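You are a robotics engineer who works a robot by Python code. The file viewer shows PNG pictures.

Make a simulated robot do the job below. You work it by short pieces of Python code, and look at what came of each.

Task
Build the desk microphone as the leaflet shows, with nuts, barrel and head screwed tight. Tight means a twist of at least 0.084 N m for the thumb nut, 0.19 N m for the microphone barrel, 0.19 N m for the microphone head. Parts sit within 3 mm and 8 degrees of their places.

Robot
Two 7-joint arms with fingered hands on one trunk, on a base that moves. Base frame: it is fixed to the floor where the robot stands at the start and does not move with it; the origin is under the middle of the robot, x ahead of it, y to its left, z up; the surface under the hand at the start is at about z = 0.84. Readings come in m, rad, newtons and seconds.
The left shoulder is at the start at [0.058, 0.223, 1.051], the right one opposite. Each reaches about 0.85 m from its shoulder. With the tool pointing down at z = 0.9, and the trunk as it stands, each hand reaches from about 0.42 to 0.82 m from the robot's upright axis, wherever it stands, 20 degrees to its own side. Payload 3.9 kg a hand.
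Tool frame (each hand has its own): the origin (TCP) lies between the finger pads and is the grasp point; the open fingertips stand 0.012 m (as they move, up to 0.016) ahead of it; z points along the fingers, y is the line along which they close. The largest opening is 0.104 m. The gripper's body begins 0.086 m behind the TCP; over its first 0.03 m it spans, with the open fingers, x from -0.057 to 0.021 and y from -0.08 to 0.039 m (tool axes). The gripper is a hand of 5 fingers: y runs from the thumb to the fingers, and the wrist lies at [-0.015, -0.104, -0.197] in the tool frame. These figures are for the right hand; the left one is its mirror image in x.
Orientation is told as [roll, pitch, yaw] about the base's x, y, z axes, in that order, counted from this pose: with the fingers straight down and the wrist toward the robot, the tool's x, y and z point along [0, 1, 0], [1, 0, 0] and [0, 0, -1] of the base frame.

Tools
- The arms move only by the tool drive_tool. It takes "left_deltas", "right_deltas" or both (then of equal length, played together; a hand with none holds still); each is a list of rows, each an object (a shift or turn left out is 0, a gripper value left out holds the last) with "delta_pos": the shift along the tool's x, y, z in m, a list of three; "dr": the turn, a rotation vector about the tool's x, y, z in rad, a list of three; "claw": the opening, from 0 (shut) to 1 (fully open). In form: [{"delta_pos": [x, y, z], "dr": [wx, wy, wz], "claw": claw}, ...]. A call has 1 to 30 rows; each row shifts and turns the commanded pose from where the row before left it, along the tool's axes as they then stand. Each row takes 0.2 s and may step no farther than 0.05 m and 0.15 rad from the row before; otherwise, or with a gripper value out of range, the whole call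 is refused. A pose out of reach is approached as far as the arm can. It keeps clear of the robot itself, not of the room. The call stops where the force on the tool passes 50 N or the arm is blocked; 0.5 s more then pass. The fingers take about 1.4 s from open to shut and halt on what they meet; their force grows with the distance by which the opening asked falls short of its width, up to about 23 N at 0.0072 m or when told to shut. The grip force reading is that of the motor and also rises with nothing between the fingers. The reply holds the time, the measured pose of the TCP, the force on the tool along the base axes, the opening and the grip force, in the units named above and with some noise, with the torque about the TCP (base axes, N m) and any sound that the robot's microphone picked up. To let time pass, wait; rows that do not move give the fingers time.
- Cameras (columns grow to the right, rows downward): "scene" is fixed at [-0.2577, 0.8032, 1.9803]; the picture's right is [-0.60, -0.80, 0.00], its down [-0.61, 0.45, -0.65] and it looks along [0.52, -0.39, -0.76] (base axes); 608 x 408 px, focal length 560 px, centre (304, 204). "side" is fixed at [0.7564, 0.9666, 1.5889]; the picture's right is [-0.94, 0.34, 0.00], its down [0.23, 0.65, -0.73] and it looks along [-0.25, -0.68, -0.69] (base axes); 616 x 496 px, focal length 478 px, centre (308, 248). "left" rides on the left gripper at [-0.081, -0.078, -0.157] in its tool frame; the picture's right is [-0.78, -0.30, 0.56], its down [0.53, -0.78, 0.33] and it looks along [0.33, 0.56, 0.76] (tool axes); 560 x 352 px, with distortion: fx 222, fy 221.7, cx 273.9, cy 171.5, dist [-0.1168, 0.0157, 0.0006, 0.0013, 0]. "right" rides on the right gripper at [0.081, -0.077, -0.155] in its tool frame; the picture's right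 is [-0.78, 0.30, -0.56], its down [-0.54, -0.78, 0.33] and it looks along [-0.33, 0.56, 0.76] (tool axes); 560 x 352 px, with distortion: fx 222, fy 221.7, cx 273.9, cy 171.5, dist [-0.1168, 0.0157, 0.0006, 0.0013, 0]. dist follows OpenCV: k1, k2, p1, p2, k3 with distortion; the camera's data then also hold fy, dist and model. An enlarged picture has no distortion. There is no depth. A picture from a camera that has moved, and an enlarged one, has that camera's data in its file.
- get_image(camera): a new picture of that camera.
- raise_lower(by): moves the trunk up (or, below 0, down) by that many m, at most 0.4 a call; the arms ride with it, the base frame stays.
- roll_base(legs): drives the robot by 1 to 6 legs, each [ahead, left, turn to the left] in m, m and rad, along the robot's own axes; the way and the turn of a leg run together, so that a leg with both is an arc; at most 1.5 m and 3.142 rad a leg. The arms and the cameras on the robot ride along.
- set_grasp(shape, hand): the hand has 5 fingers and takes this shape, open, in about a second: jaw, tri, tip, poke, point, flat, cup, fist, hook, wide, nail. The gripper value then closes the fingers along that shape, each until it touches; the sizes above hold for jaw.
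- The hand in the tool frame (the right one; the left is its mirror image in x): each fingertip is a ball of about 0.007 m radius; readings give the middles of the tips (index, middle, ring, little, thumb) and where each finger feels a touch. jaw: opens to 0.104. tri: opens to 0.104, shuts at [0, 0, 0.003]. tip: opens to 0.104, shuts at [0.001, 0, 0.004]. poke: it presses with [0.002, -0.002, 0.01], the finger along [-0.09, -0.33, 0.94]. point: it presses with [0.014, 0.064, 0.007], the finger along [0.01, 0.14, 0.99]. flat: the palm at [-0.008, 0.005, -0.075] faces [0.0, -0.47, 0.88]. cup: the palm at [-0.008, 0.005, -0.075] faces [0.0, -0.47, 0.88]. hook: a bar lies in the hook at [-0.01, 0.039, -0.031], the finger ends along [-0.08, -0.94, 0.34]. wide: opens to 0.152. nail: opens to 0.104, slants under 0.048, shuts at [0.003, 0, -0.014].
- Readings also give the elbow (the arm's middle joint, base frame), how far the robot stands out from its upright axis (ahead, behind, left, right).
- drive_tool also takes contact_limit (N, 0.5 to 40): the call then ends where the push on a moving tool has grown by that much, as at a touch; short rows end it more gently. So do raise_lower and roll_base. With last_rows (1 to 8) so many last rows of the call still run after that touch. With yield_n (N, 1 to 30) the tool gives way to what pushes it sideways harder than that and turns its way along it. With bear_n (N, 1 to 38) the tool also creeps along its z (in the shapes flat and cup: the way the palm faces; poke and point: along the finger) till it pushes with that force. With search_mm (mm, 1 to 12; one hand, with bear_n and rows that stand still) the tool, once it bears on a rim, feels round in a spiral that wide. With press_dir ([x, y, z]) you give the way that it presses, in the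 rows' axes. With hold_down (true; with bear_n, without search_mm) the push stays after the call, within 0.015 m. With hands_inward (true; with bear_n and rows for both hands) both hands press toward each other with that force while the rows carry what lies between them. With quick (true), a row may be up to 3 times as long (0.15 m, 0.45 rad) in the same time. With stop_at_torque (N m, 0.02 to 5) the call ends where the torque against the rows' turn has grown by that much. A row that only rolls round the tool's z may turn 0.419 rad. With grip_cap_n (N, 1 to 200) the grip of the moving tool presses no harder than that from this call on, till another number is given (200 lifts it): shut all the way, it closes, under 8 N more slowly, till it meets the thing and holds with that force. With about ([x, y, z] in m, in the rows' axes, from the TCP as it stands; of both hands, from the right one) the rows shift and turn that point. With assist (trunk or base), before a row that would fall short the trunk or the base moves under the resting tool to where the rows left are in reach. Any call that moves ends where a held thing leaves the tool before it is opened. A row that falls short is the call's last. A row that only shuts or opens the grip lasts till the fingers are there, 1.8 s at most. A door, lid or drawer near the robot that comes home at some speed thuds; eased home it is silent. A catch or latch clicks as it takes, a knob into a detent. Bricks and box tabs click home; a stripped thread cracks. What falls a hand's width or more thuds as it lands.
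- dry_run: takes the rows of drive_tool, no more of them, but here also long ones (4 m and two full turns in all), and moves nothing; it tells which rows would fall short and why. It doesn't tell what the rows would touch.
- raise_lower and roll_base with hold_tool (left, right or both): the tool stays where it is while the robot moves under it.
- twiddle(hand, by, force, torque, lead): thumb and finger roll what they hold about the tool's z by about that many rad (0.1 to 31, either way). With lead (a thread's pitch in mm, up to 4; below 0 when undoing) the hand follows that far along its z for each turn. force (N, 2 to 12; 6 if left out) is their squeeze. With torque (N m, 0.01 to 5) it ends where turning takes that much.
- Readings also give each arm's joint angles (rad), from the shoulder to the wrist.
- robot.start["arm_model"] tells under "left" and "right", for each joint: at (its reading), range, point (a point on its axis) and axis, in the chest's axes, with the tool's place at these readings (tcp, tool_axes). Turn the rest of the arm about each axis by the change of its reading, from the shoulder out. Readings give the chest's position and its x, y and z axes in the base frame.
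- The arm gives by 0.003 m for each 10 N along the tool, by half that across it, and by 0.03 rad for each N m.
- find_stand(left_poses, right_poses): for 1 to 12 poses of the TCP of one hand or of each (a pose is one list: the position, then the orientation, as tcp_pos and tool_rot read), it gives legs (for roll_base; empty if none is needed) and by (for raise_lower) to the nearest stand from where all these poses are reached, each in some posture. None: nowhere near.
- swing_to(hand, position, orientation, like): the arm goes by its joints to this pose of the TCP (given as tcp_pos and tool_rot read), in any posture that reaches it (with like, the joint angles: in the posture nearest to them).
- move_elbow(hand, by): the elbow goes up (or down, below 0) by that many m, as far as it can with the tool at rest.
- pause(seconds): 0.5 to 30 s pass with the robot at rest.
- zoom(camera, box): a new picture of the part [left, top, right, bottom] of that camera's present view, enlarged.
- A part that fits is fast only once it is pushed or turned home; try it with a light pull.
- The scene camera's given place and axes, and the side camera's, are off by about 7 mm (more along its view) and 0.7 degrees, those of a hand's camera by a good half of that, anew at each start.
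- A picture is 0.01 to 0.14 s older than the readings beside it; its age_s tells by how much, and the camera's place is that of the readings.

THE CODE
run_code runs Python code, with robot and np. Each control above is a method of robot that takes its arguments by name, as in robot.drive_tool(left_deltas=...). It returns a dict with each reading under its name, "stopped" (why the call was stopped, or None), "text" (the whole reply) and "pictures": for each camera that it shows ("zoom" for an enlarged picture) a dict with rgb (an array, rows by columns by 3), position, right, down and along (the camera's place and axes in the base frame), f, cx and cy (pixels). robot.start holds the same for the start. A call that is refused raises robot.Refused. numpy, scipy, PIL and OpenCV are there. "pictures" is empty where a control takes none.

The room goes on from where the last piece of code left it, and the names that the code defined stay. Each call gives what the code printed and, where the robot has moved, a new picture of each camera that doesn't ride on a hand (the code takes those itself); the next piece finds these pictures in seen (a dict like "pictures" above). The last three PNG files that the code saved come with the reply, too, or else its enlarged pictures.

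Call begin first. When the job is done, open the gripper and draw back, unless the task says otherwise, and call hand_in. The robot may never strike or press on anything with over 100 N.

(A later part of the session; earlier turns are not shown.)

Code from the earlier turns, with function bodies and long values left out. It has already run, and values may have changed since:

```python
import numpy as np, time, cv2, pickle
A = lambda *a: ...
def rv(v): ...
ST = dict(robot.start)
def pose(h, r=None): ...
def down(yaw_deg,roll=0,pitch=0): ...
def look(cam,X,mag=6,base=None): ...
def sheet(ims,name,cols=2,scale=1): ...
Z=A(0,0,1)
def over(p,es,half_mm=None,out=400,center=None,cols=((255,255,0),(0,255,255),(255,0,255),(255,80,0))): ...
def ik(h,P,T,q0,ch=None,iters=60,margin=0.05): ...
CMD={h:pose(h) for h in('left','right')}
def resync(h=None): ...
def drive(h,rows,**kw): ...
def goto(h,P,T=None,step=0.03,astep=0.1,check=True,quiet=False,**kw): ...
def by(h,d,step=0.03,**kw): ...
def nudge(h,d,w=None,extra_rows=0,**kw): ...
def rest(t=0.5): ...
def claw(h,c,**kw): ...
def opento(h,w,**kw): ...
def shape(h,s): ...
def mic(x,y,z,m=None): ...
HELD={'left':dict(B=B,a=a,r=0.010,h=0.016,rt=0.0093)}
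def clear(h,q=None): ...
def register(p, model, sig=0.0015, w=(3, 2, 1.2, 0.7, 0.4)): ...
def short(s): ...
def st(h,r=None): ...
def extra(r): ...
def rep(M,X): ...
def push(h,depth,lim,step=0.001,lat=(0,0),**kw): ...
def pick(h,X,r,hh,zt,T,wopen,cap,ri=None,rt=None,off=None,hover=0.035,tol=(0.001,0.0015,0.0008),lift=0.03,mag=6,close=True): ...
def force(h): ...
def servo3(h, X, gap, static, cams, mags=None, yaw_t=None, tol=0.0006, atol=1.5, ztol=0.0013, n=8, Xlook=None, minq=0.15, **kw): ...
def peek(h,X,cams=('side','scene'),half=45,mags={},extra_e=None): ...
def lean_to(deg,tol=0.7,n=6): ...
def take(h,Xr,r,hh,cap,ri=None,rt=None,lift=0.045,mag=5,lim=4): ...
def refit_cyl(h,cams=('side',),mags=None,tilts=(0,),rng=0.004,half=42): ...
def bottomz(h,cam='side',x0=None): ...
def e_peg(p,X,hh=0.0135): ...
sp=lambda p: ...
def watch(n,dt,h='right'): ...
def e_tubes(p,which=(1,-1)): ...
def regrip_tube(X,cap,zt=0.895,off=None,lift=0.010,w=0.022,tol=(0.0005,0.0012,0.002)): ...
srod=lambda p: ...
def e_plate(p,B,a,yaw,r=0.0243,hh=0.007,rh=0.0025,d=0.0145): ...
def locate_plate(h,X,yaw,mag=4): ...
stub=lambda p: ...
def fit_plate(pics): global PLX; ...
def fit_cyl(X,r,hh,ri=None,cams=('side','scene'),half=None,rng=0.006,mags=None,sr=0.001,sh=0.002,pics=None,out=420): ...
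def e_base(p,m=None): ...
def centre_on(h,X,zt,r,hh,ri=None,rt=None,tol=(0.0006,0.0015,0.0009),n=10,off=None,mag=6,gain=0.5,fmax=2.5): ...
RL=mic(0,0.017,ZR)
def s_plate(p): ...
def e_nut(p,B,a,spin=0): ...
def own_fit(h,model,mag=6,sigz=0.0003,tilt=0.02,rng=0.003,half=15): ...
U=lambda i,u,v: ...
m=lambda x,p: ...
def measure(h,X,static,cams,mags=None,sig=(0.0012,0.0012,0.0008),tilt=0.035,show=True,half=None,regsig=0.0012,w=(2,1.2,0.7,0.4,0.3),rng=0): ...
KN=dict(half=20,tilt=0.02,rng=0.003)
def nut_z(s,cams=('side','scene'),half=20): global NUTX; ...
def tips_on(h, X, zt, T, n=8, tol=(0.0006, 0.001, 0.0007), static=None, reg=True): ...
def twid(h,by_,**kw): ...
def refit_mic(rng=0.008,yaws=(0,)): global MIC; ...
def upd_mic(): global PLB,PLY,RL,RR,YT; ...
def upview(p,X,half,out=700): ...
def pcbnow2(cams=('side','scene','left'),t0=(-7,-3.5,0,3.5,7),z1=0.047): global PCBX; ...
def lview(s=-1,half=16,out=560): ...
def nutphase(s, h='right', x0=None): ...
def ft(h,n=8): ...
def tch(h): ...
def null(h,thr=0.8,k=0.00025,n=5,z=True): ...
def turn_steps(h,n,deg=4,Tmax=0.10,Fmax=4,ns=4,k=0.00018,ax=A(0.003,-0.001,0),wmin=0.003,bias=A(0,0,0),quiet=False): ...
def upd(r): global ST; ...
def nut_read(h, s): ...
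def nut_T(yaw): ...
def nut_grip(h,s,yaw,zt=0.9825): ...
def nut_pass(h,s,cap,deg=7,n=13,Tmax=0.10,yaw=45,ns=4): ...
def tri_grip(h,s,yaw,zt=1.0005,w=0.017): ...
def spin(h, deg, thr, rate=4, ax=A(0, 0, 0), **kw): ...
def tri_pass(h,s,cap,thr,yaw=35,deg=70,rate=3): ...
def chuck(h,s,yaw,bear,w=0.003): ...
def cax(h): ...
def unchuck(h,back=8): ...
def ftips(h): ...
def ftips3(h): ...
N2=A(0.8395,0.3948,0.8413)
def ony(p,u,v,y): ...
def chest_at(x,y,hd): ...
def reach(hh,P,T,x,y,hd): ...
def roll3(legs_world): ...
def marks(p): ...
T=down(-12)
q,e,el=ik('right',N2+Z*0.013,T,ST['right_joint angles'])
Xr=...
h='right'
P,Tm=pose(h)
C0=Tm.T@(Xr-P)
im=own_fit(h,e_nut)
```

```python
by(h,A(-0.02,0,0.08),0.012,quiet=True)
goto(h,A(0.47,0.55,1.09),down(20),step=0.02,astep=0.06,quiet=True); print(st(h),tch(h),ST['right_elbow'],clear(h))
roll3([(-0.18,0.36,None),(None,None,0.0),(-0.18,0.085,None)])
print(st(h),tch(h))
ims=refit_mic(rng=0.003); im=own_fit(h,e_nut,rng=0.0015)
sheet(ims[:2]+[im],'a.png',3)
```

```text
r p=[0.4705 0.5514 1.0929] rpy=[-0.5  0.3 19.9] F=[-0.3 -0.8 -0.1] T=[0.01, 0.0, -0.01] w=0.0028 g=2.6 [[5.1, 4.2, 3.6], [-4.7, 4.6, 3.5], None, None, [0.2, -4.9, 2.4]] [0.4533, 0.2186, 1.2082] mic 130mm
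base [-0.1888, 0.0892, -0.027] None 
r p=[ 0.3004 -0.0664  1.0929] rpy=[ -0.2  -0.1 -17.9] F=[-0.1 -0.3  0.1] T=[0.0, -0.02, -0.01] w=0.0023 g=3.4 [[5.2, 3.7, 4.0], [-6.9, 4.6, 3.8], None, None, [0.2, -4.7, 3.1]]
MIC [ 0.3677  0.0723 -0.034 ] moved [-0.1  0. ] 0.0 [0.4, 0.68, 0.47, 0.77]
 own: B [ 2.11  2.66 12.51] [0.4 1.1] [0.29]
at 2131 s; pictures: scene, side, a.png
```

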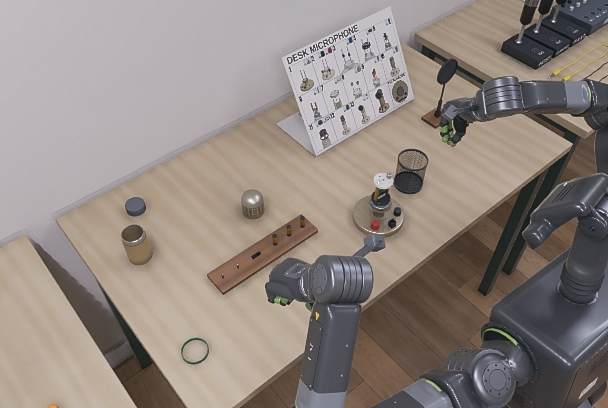

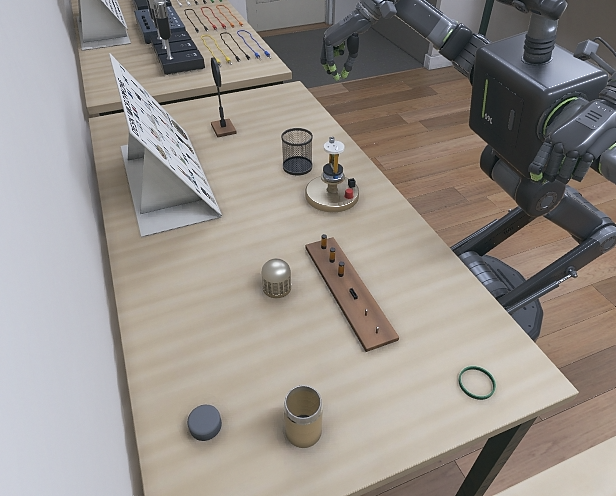

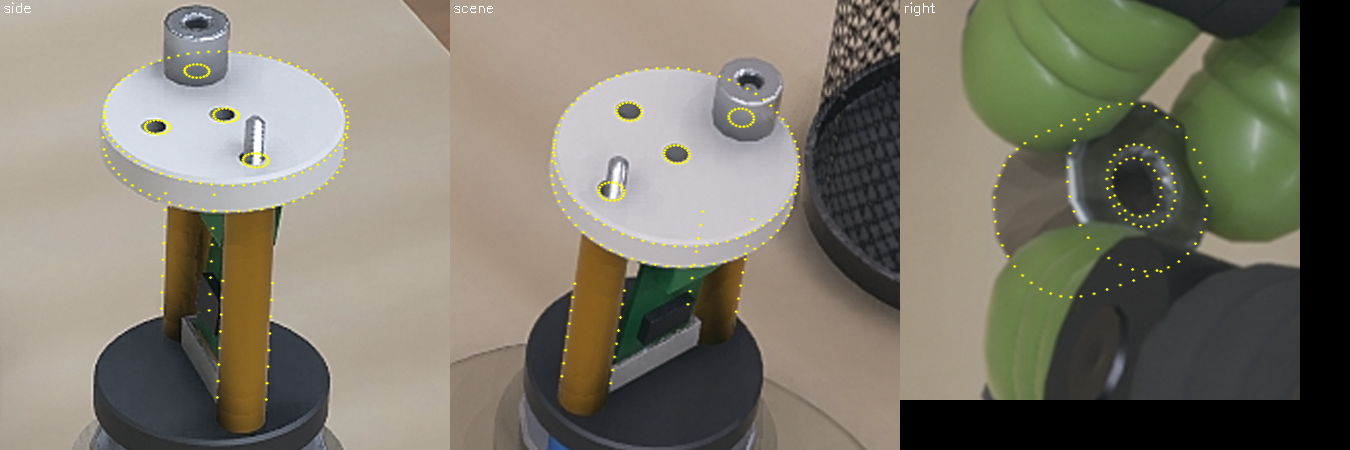

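```python
claw(h,0,grip_cap_n=2.5)
T=down(-22); goto(h,RL+A(0,0,0.03)-T@HELD[h]['B'],T,step=0.015,quiet=True)
goto(h,RL+A(0,0,0.006)-T@HELD[h]['B'],T,step=0.005,quiet=True); rest()
im=own_fit(h,e_nut,rng=0.0015); print(tch(h),ftips3(h))
M=servo3(h,RL,0.0028,s_plate,('side','scene','right'),{'right':5},tol=0.0006,minq=0.18,n=8,**KN)
sheet([im]+M['ims'],'a.png',4); print(tch(h),ftips3(h))
```

```text
own: B [ 0.29  0.88 12.49] [-0.2  1.2] [0.21]
[[4.9, 3.7, 4.0], [-5.8, 5.1, 3.6], None, None, [-0.5, -5.8, 4.3]] [  8.6   7.    4.1  -8.6   9.    3.2  -1.1 -10.6   2.5]
 servo True [[-2.1, -1.3, 3.2], [-0.1, -0.8, -0.2], [-0.3, 0.1, -0.4]]
 off mm [-0.3   0.12  2.42] tilt [ 1.2 -1.6] q [0.28, 0.14, 0.3] regq [0.38, 0.34, 0.21] reg [[0.7, 0.0, 0.2], [-0.2, 0.4, 0.3], [0.8, 1.5, 0.2]]
[[5.9, 2.6, 4.6], [-5.2, 4.5, 4.2], None, None, [-0.4, -5.2, 4.1]] [  9.9   7.    3.4  -8.6   9.    3.2  -0.2 -10.5   2.9]
at 2140 s; pictures: scene, side, a.png
```

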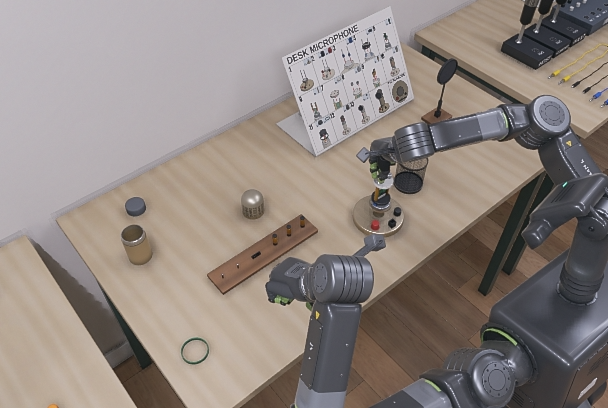

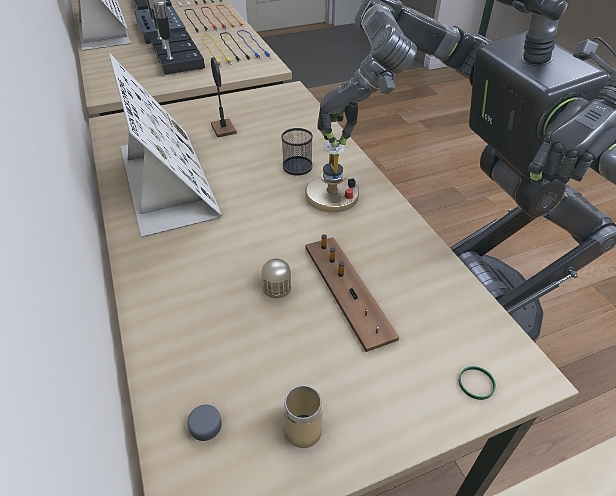

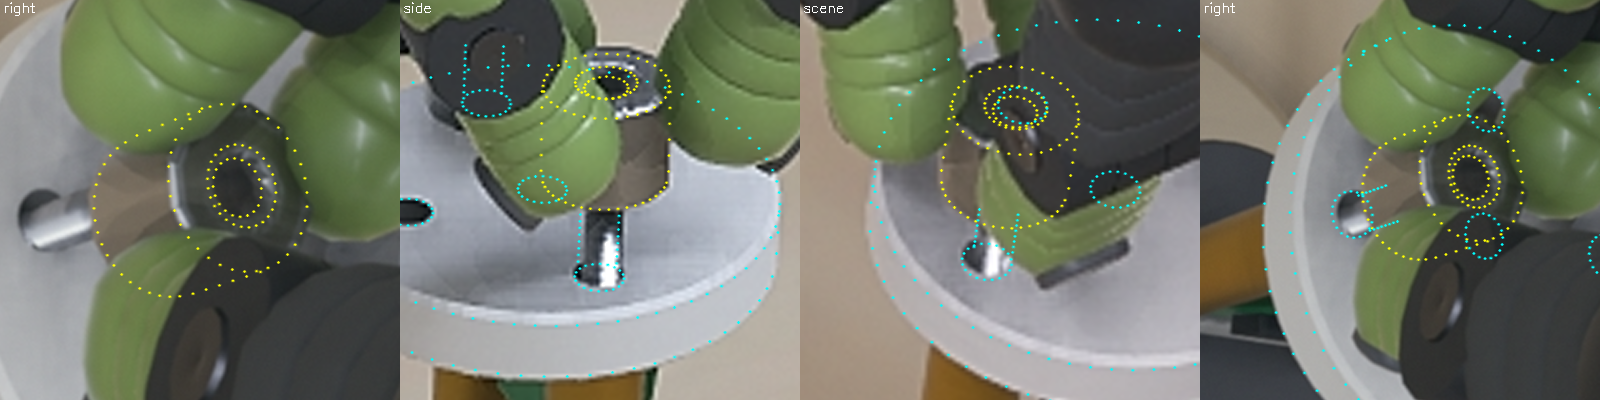

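```python
z0=pose(h)[0][2]; zb0=M['B'][2]
s=push(h,0.0085,1.2,step=0.0008); print('bottom z',zb0-(z0-pose(h)[0][2]),tch(h))
M=measure(h,RL,s_plate,('side','scene','right'),{'right':5},**KN); rep(M,RL); sheet(M['ims'],'a.png',3,1.3)
```

```text
r p=[0.3661 0.0897 1.0052] rpy=[  0.1   0.1 -22. ] F=[-0.9  1.1 -0.2] T=[-0.01, 0.0, 0.03] w=0.0012 g=2.9 | stopped in row 11 (right hand): touch 
bottom z 0.9927199893081398 [[6.1, 3.1, 4.1], [-4.9, 4.6, 3.4], None, None, [-0.4, -5.2, 4.1]]
 off mm [-0.44 -0.03 -6.14] tilt [ 0.3 -1.4] q [0.27, 0.12, 0.31] regq [0.26, 0.29, 0.17] reg [[0.8, 0.1, 0.2], [-0.2, 0.2, 0.0], [-0.6, 0.4, 0.8]]
at 2143 s; pictures: scene, side, a.png
```

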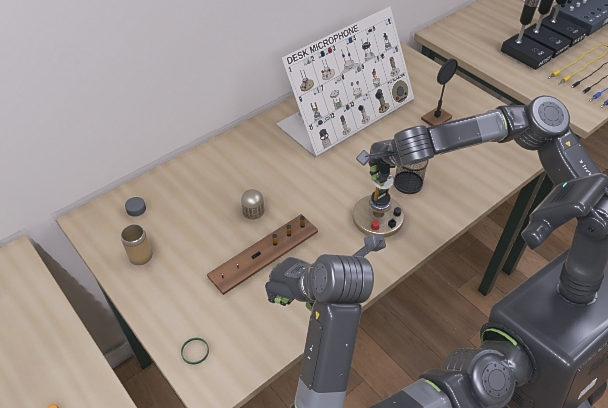

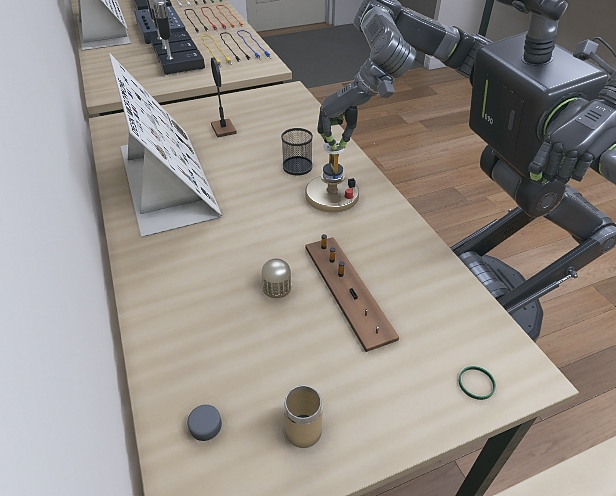

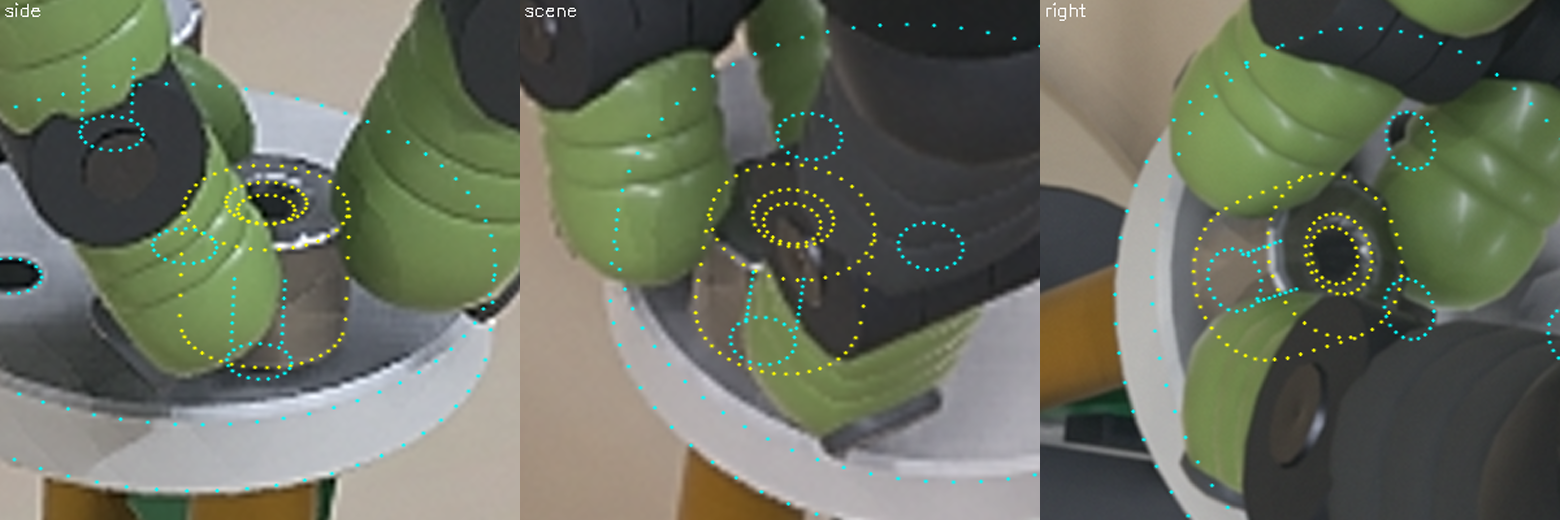

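```python
null(h,z=False,thr=0.7,n=2)
r=drive(h,[{'claw':0.007/0.104},{},{'claw':0.012/0.104},{},{'claw':0.018/0.104},{}]); print(short(r['stopped']),extra(r)); opento(h,0.018)
by(h,A(0,0,0.04),0.006,quiet=True,contact_limit=3); print(st(h))
shape(h,'tip'); opento(h,0.021); rest(); HELD.pop(h,None)
ims=nut_z(1)
goto('left',A(0.37,0.30,1.10),down(0,0,-60),quiet=True)
goto('left',A(0.40,0.235,1.045),None,step=0.02,quiet=True)
goto('left',A(0.405,0.215,0.985),None,step=0.01,quiet=True,contact_limit=4); rest(); print(st('left'))
sheet(ims+[lview(1,half=20,out=480)],'a.png',3)
```

```text
None 
r p=[0.3663 0.0915 1.0442] rpy=[ -0.1   0.1 -22. ] F=[-0.1 -0.6  0.9] T=[0.01, -0.01, 0.01] w=0.0166 g=0.2
 nut 1 gap mm [-0.33  0.07  2.62] tilt [-0.4 -0.3] [0.64, 0.67]
l p=[0.4053 0.2153 0.9841] rpy=[ -0.2 -59.8   0.2] F=[-0.2  0.   0.1] T=[0.03, 0.03, -0.02] w=0.0369 g=0.1
at 2161 s; pictures: scene, side, a.png
```

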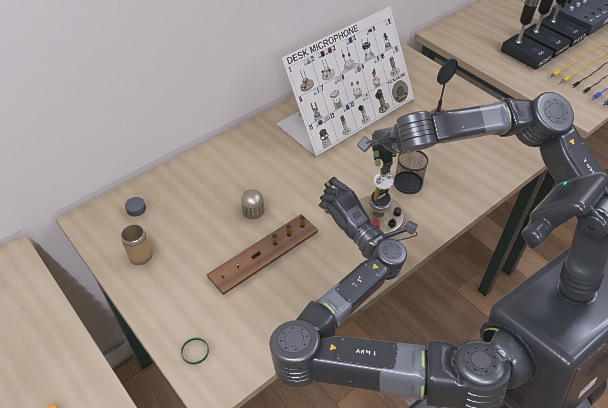

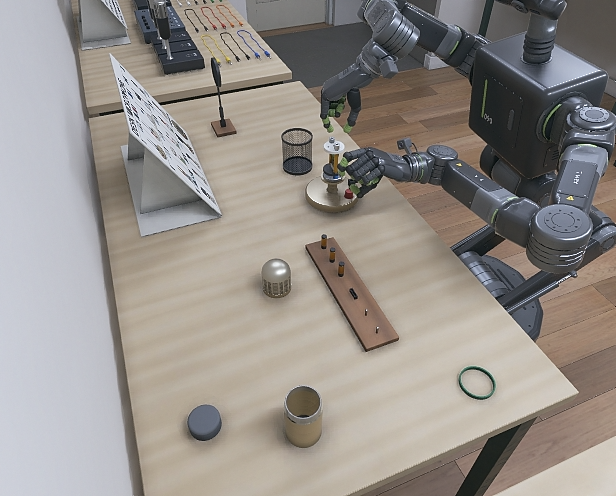

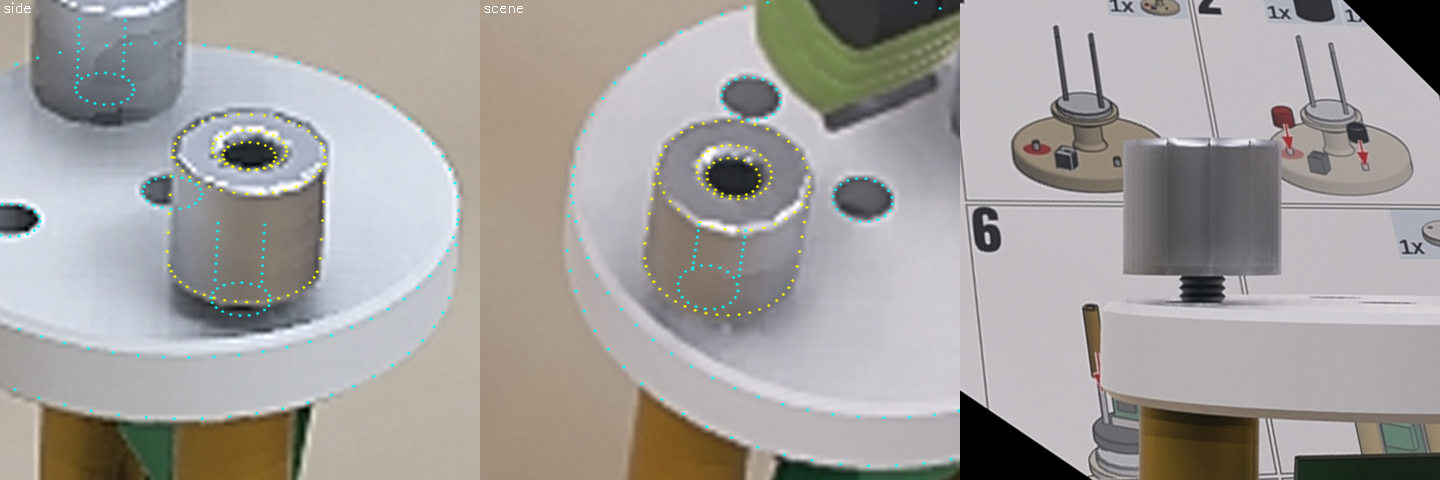

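```python
def tip_on_nut(h,s,zt,dz=0,yaw=2):
    T=down(yaw); X=mic(0,0.017*s,0); off=A(0.0004,-0.0003,0.0037); resync(h); opento(h,0.021)
    if pose(h)[0][2]>1.015: goto(h,A(X[0],X[1],1.010)-T@off,T,step=0.008,quiet=True)
    goto(h,A(X[0],X[1],zt+0.003-0.0037)-T@off,T,step=0.002,quiet=True,contact_limit=2); log=[]
    for k in range(8):
        rest()
        if np.linalg.norm(force(h))>2.5: print(st(h),tch(h)); raise RuntimeError('force')
        p=look(h,A(X[0],X[1],0.995),5); p=register(p,s_plate,(0.0015,0.0015,0.0004)); P,Tm=pose(h)
        e=A(X[0],X[1],zt-0.0037)+p['reg']*A(1,1,0)-(P+Tm@off); et=Tm.T@e; log.append((et*1000).round(1).tolist())
        if (np.abs(et)<(0.0006,0.001,0.0007)).all() or k==7: break
        nudge(h,e*0.55)
    print(' tips err',log,p['regq'],(p['reg']*1000).round(1),st(h))
    return over(p,[s_plate(p)],28,480,center=A(X[0],X[1],0.995))
im=tip_on_nut(h,1,1.0018)
sheet([im,lview(1,half=20,out=480)]+peek(h,RL,('side',),half=28),'a.png',3)
```

```text
tips err [[0.1, -0.5, 2.1], [0.0, -0.5, 2.1], [-1.3, 1.0, 1.2], [0.8, -0.1, -1.1], [0.8, -0.2, -1.1], [-0.4, 2.5, 0.8], [0.1, -1.1, 1.8], [1.6, -2.8, 1.2]] 0.3 [-0.7  1.   0.6] r p=[0.3707 0.0884 1.003 ] rpy=[-0.1  0.   1.9] F=[-0.2 -0.1 -0.1] T=[0.03, -0.03, -0.01] w=0.0213 g=0.1
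at 2172 s; pictures: scene, side, a.png
```

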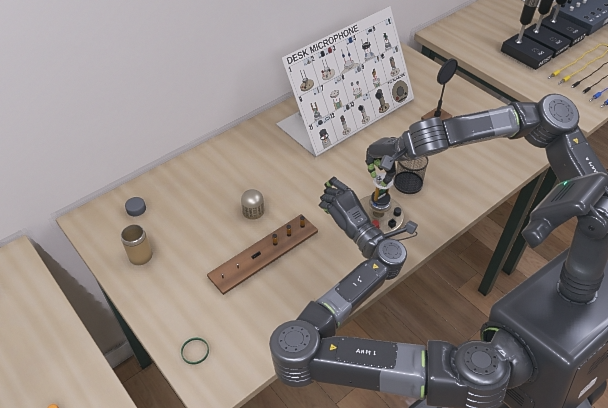

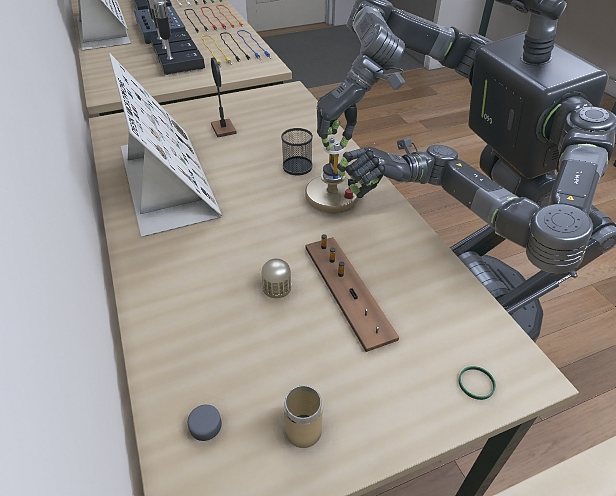

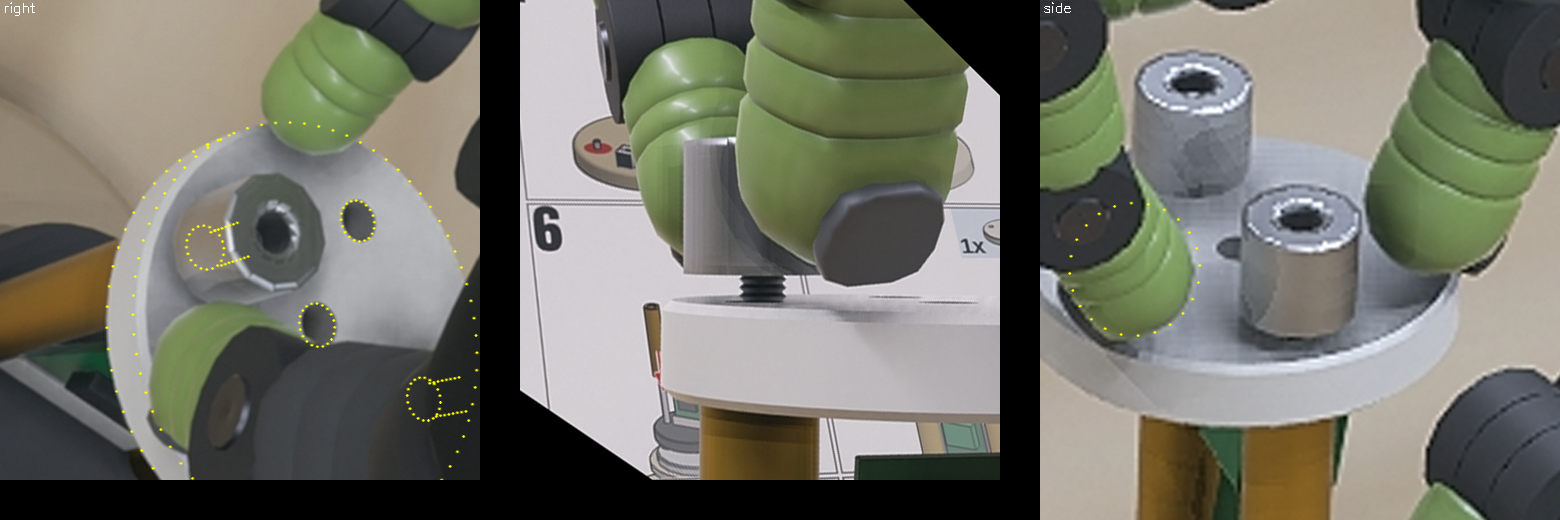

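```python
def tip_err(h,s,zt):
    X=mic(0,0.017*s,0); off=A(0.0004,-0.0003,0.0037)
    p=look(h,A(X[0],X[1],0.995),5); p=register(p,s_plate,(0.0015,0.0015,0.0004)); P,Tm=pose(h)
    e=A(X[0],X[1],zt-0.0037)+p['reg']*A(1,1,0)-(P+Tm@off); return e,Tm.T@e
def tip_fix(h,s,zt,n=8,g=0.3,tol=(0.0008,0.001,0.0012)):
    log=[]
    for k in range(n):
        e,et=tip_err(h,s,zt); log.append((et*1000).round(1).tolist())
        if (np.abs(et)<tol).all(): print(log); return True
        nudge(h,e*g*(np.abs(e)>0.0005)); rest()
    print(log); return False
ok=tip_fix(h,1,1.0018); print(ok,st(h))
if ok:
    r=twid(h,7.0,force=4); print(tch(h))
sheet([lview(1,half=20,out=480)]+peek(h,RL,('side','right'),half=28,mags={'right':5}),'a.png',3)
```

```text
[[1.6, -2.8, 1.2], [-0.6, 0.5, -0.8]]
True r p=[0.3681 0.0898 1.001 ] rpy=[-0.1  0.   1.9] F=[-0.1 -0.2 -0.3] T=[0.0, 0.01, 0.0] w=0.0213 g=0.2
dt 24.5 r p=[0.3681 0.0898 1.0011] rpy=[-0.1  0.   1.9] F=[-0.4  0.2  0.2] T=[0.02, 0.0, 0.02] w=0.016 g=0.1
   fingers rolled: 6.964 | strokes: 11
[None, None, None, None, None]
at 2198 s; pictures: scene, side, a.png
```

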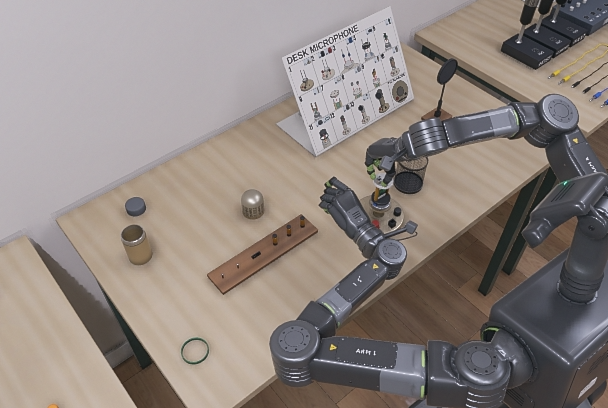

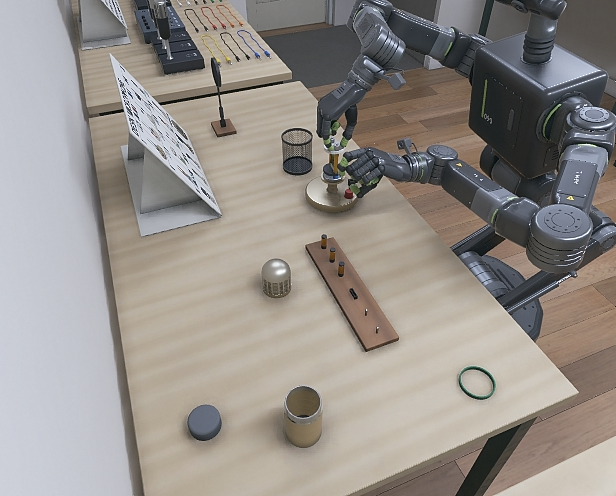

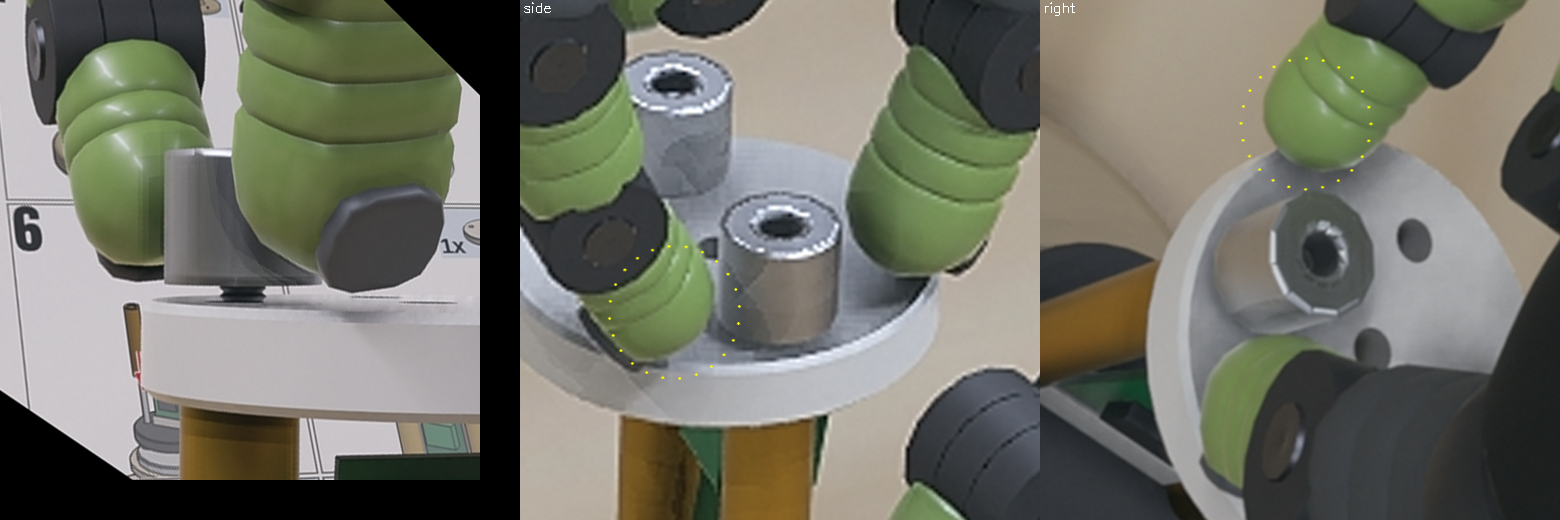

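```python
r=twid(h,7.0,force=4)
im0=lview(1,half=12,out=480)
resync(h); by(h,A(0,0,0.016),0.004,quiet=True,contact_limit=3)
_nut_read0=nut_read
NUTZ={1:0.0006,-1:0.0}
im=chuck(h,1,40,6,w=0.003)
sheet([im0,im,lview(1,half=20,out=480)],'a.png',3)
```

```text
dt 6.9 r p=[0.3681 0.0897 1.0011] rpy=[-0.1  0.   1.9] F=[-0.9  0.   0.2] T=[0.0, -0.01, 0.01] w=0.0126 g=0.0 STOP=it turns too hard, or the strokes slip, at about 0.02 N m
   fingers rolled: 1.571 | strokes: 2
 phase 15.1 0.48 [[-0.2, 2.1, 1.3], [1.5, -0.1, 1.1], [0.0, -1.0, 0.5], [0.4, 0.9, 0.0], [0.2, 0.8, 0.1], [0.4, 0.9, 0.1], [0.4, 0.9, 0.1], [0.4, 0.9, 0.1], [-1.0, 1.5, 0.7], [-1.0, -3.4, 0.1]]
[[ 0.0001  0.0081  0.0039]
 [ 0.     -0.0094  0.0034]]
r p=[0.3714 0.0919 1.0103] rpy=[ 0.  -0.1 40.2] F=[-0.4 -0.1  4.9] T=[-0.02, 0.05, -0.01] w=0.0044 g=0.0 [None, None, None, None, [-0.1, -9.9, 10.2]]
at 2222 s; pictures: scene, side, a.png
```

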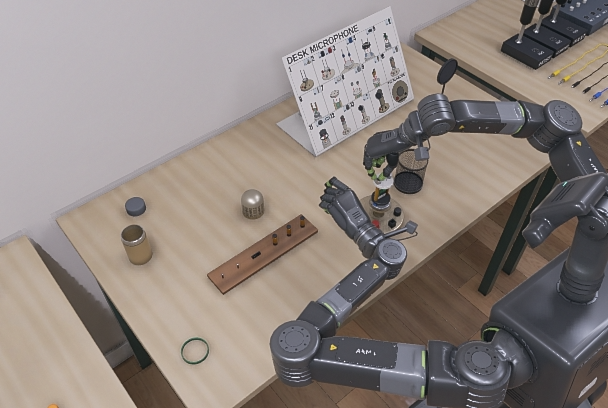

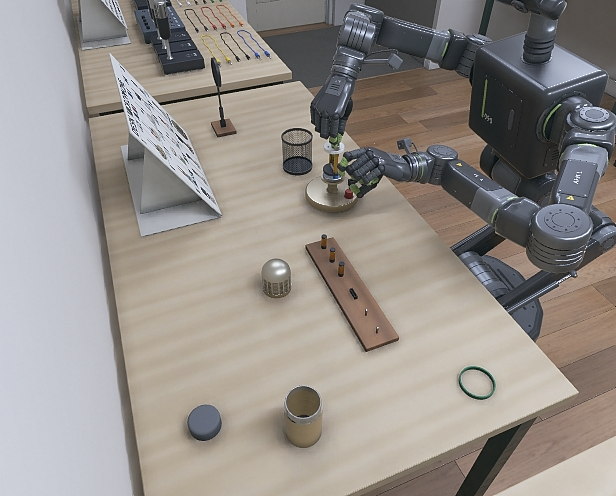

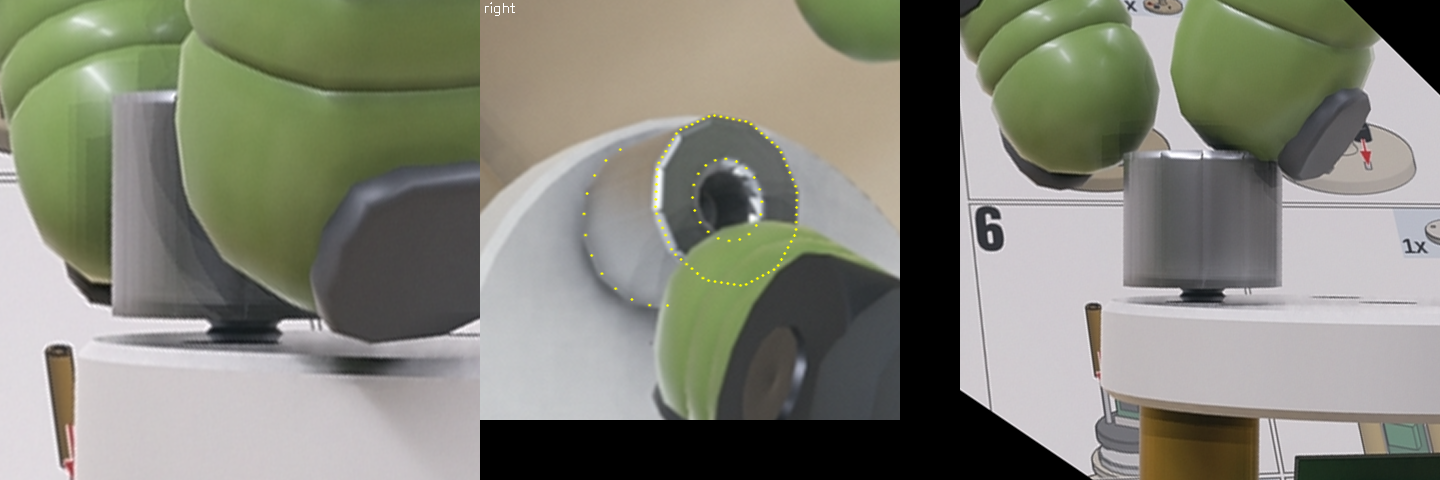

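```python
def settle(h,errf,tol,n=12,up=0.004,gain=0.9):
    # errf() gives the world error of the tool; corrections go by way of a small lift, which breaks the joints' stiction
    log=[]
    for k in range(n):
        rest(); e=errf(); et=pose(h)[1].T@e; log.append((et*1000).round(1).tolist())
        if (np.abs(et)<tol).all(): print(' settled',log); return True
        if np.linalg.norm(e)>0.008: break
        P,T=CMD[h]; g=gain if k<2 else 0.6
        rows=[A(0,0,up)+e*g,A(0,0,-up*0.5),A(0,0,-up*0.5)]
        drive(h,[{'delta_pos':(T.T@d).tolist()} for d in rows]); CMD[h]=(P+e*g,T)
    print(' NOT settled',log); return False
def chuck2(h,s,yaw,ztop,w=0.003,tol=(0.0007,0.0007,0.002)):
    X=mic(0,0.017*s,0); T=down(yaw); off=A(0.0003,-0.0007,0.0037); resync(h); zc=ztop+0.0115
    P=CMD[h][0]; goto(h,A(P[0],P[1],max(P[2],zc+0.006)),None,step=0.004,quiet=True)
    opento(h,0.016); goto(h,A(X[0],X[1],zc)-T@off,T,step=0.006,astep=0.12,quiet=True); keep={}
    def errf():
        Xn,ph,q,im=nut_read(h,s); keep.update(im=im,ph=ph,q=q,X=Xn)
        if q<0.3: sheet([im],'a.png'); raise RuntimeError('nut not found')
        P,Tm=pose(h); return A(Xn[0],Xn[1],zc)-(P+Tm@off)
    if not settle(h,errf,tol): raise RuntimeError('not centred')
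    opento(h,w,grip_cap_n=20); rest(); print(' phase',keep['ph'],keep['X'],ftips(h))
    r=drive(h,[{}]*12,bear_n=5); print(st(h),tch(h),ftips(h)); return keep['im']
for k in range(6):
    if force(h)[2]<0.7: break
    nudge(h,A(0,0,0.001),extra_rows=2)
im=chuck2(h,1,40,1.001)
sheet([im,lview(1,half=20,out=420)],'a.png',3)
```

```text
settled [[1.1, 1.3, -0.6], [-1.5, -0.1, -0.6], [-0.1, -1.0, 1.8], [0.0, 0.2, -1.0]]
 phase 29.2 [0.3692 0.089  1.0003] [ 0.9  8.2  4.2  0.3 -9.   3. ]
r p=[0.369  0.0887 1.0083] rpy=[ 0.  -0.1 40.2] F=[-0.2 -0.3  3.6] T=[-0.02, 0.07, -0.01] w=0.0031 g=0.0 [[1.8, 5.0, 9.1], None, None, None, [0.9, -7.5, 8.8]] [  0.7   8.5   5.3   0.  -10.2   3.1]
at 2238 s; pictures: scene, side, a.png
```

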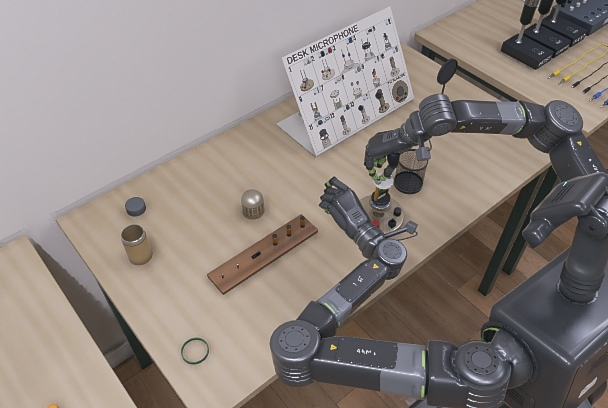

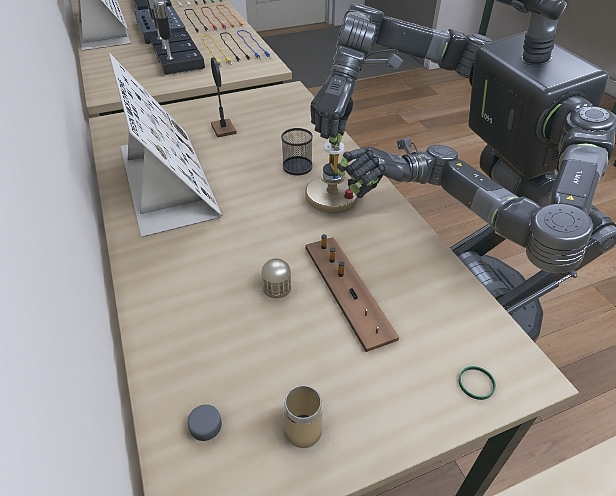

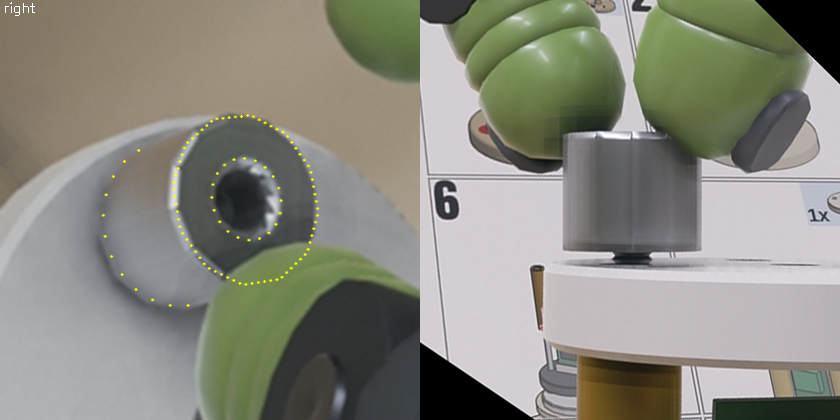

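```python
claw(h,0,grip_cap_n=3); rest(); print(st(h),tch(h),ftips(h))
for b in (10,18,28):
    r=drive(h,[{}]*7,bear_n=b); print(b,st(h),tch(h),ftips(h))
    if pose(h)[0][2]<1.004: raise RuntimeError('slid')
null(h,z=False,k=0.00012,thr=1.2,n=3)
ims=[lview(1,half=16,out=420)]
def step_turn(h,s,deg,bear,thr=0.12,n=7):
    r=spin(h,deg,thr,rate=3,ax=cax(h),bear_n=bear)
    F,Tq,sd=ft(h,n); c=pose(h)[1]@cax(h); print('   F',F.round(1),'Tz',(Tq-np.cross(c,F))[2].round(3),tch(h),ftips(h),short(r['stopped']))
    return r,lview(s,half=16,out=420)
for k in range(3):
    r,im=step_turn(h,1,15,28); ims.append(im)
    if r['stopped']: break
sheet(ims,'a.png',cols=4)
```

```text
r p=[0.3693 0.089  1.0087] rpy=[ 0.  -0.4 40.2] F=[1.3 0.2 5.4] T=[0.0, 0.02, -0.01] w=0.0004 g=3.2 [[0.8, 2.9, 8.3], None, None, None, [1.0, -4.1, 7.3]] [ 1.7  6.4  3.7 -0.9 -7.   1.3]
10 r p=[0.3699 0.0914 1.007 ] rpy=[ 0.  -0.4 40.2] F=[ 0.5 -0.2  9.3] T=[-0.02, 0.0, 0.0] w=0.0004 g=3.1 [[1.2, 2.0, 7.1], None, None, None, [0.0, -5.0, 8.3]] [ 1.7  6.4  3.7 -0.2 -5.9  1.5]
18 r p=[0.3698 0.0911 1.0067] rpy=[-0.1 -0.7 40.2] F=[-0.7 -0.8 16.3] T=[-0.02, 0.02, -0.01] w=0.0 g=2.8 [[1.3, 4.5, 7.3], None, None, None, [0.7, -5.2, 8.8]] [ 1.7  6.4  3.7 -0.2 -5.9  1.5]
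28 r p=[0.3692 0.0892 1.0082] rpy=[-0.2 -1.  40.2] F=[-1.  -1.8 25.7] T=[-0.07, 0.06, -0.02] w=0.001 g=2.9 [[1.2, 3.4, 7.0], None, None, None, [0.8, -5.4, 8.0]] [ 1.7  6.4  3.7 -1.4 -5.9  1.9]
spin thr 0.12: turned 15.1 r p=[0.369  0.0889 1.0082] rpy=[-0.1 -1.4 25. ] F=[-1.1 -1.6 29.2] T=[-0.09, 0.06, -0.01] w=0.0011 g=2.9 
   F [-1.2 -1.7 28.5] Tz 0.016 [[1.3, 4.2, 6.5], None, None, None, [-1.0, -5.6, 7.6]] [ 2.3  4.9  3.9 -1.4 -6.7  1.4] None
spin thr 0.12: turned 15.1 r p=[0.3691 0.0887 1.0082] rpy=[-0.1 -1.2 10. ] F=[-1.3 -1.6 27.2] T=[-0.01, 0.08, 0.0] w=0.0013 g=3.2 
   F [-2.1 -0.8 27.3] Tz 0.03 [[1.1, 3.9, 7.4], None, None, None, [-1.2, -6.1, 7.7]] [ 2.3  4.9  3.9 -0.9 -6.1  1.9] None
spin thr 0.12: turned 15.0 r p=[0.3679 0.0886 1.0082] rpy=[-0.2 -1.3 -5.1] F=[-1.1 -1.  28. ] T=[-0.01, 0.05, 0.01] w=0.0013 g=2.7 
   F [-2.8 -1.6 27.9] Tz 0.016 [[1.4, 3.8, 7.3], None, None, None, [-2.0, -6.2, 8.2]] [ 2.3  4.9  3.9 -2.  -5.9  1.8] None
at 2257 s; pictures: scene, side, a.png
```

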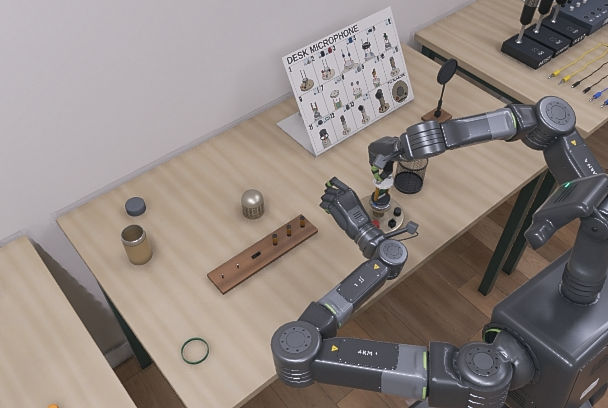

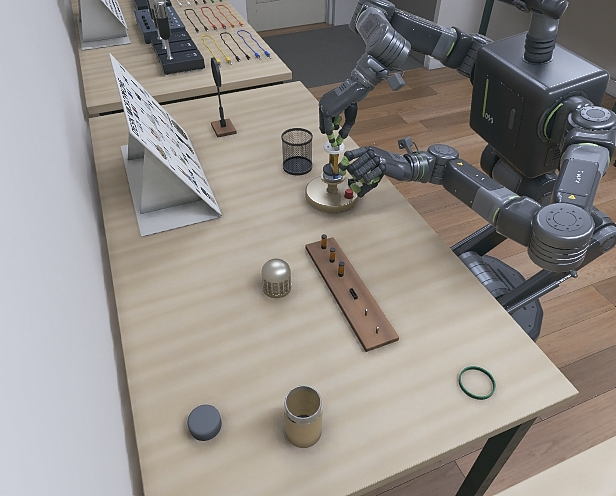

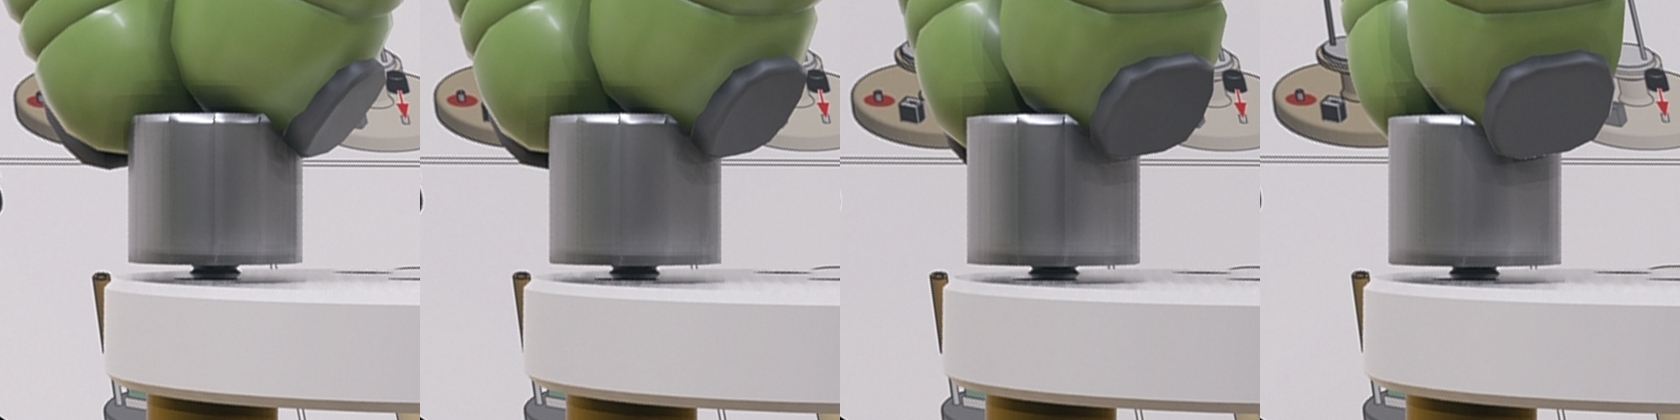

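```python
null(h,z=False,k=0.00012,thr=1.2,n=3)
r=drive(h,[{}]*10,bear_n=8); print(st(h),tch(h))
ims=[lview(1,half=16,out=420)]
for k in range(3):
    r,im=step_turn(h,1,13,8,n=12); ims.append(im)
    if r['stopped']: break
sheet(ims,'a.png',cols=4)
```

```text
r p=[0.3693 0.0886 1.0085] rpy=[-0.5 -0.5 -5.1] F=[-0.3  0.6 11.1] T=[0.04, -0.01, 0.02] w=0.0004 g=3.5 [[0.8, 2.6, 7.1], None, None, None, [0.6, -4.8, 6.8]]
spin thr 0.12: turned 12.9 r p=[0.3694 0.0885 1.0085] rpy=[ -0.6  -0.4 -18. ] F=[-1.2 -1.8  8.3] T=[0.01, 0.03, 0.02] w=0.0003 g=3.3 
   F [-1.5 -0.5  9. ] Tz 0.02 [[1.2, 2.8, 7.5], None, None, None, [-0.1, -5.7, 8.0]] [ 2.3  4.9  3.9 -0.7 -6.9  2.6] None
spin thr 0.12: turned 13.1 r p=[0.3686 0.0891 1.0081] rpy=[ -0.9  -0.3 -31.2] F=[-0.6  0.1  9.5] T=[0.02, 0.02, 0.03] w=0.0003 g=3.4 
   F [-1.7 -0.3  8.2] Tz 0.015 [[1.2, 1.7, 6.6], None, None, None, [-0.4, -6.3, 8.4]] [ 2.3  4.9  3.9 -0.7 -6.9  2.6] None
spin thr 0.12: turned 12.5 r p=[0.3683 0.0888 1.0082] rpy=[ -0.7  -0.6 -43.7] F=[-0.7 -0.3  8.3] T=[0.0, 0.03, 0.01] w=0.0002 g=2.5 
   F [-1.5 -0.3  8. ] Tz 0.014 [[1.4, 1.9, 6.8], None, None, None, [-1.1, -6.2, 7.8]] [ 2.3  4.9  3.9 -2.1 -7.   2.3] None
at 2276 s; pictures: scene, side, a.png
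```

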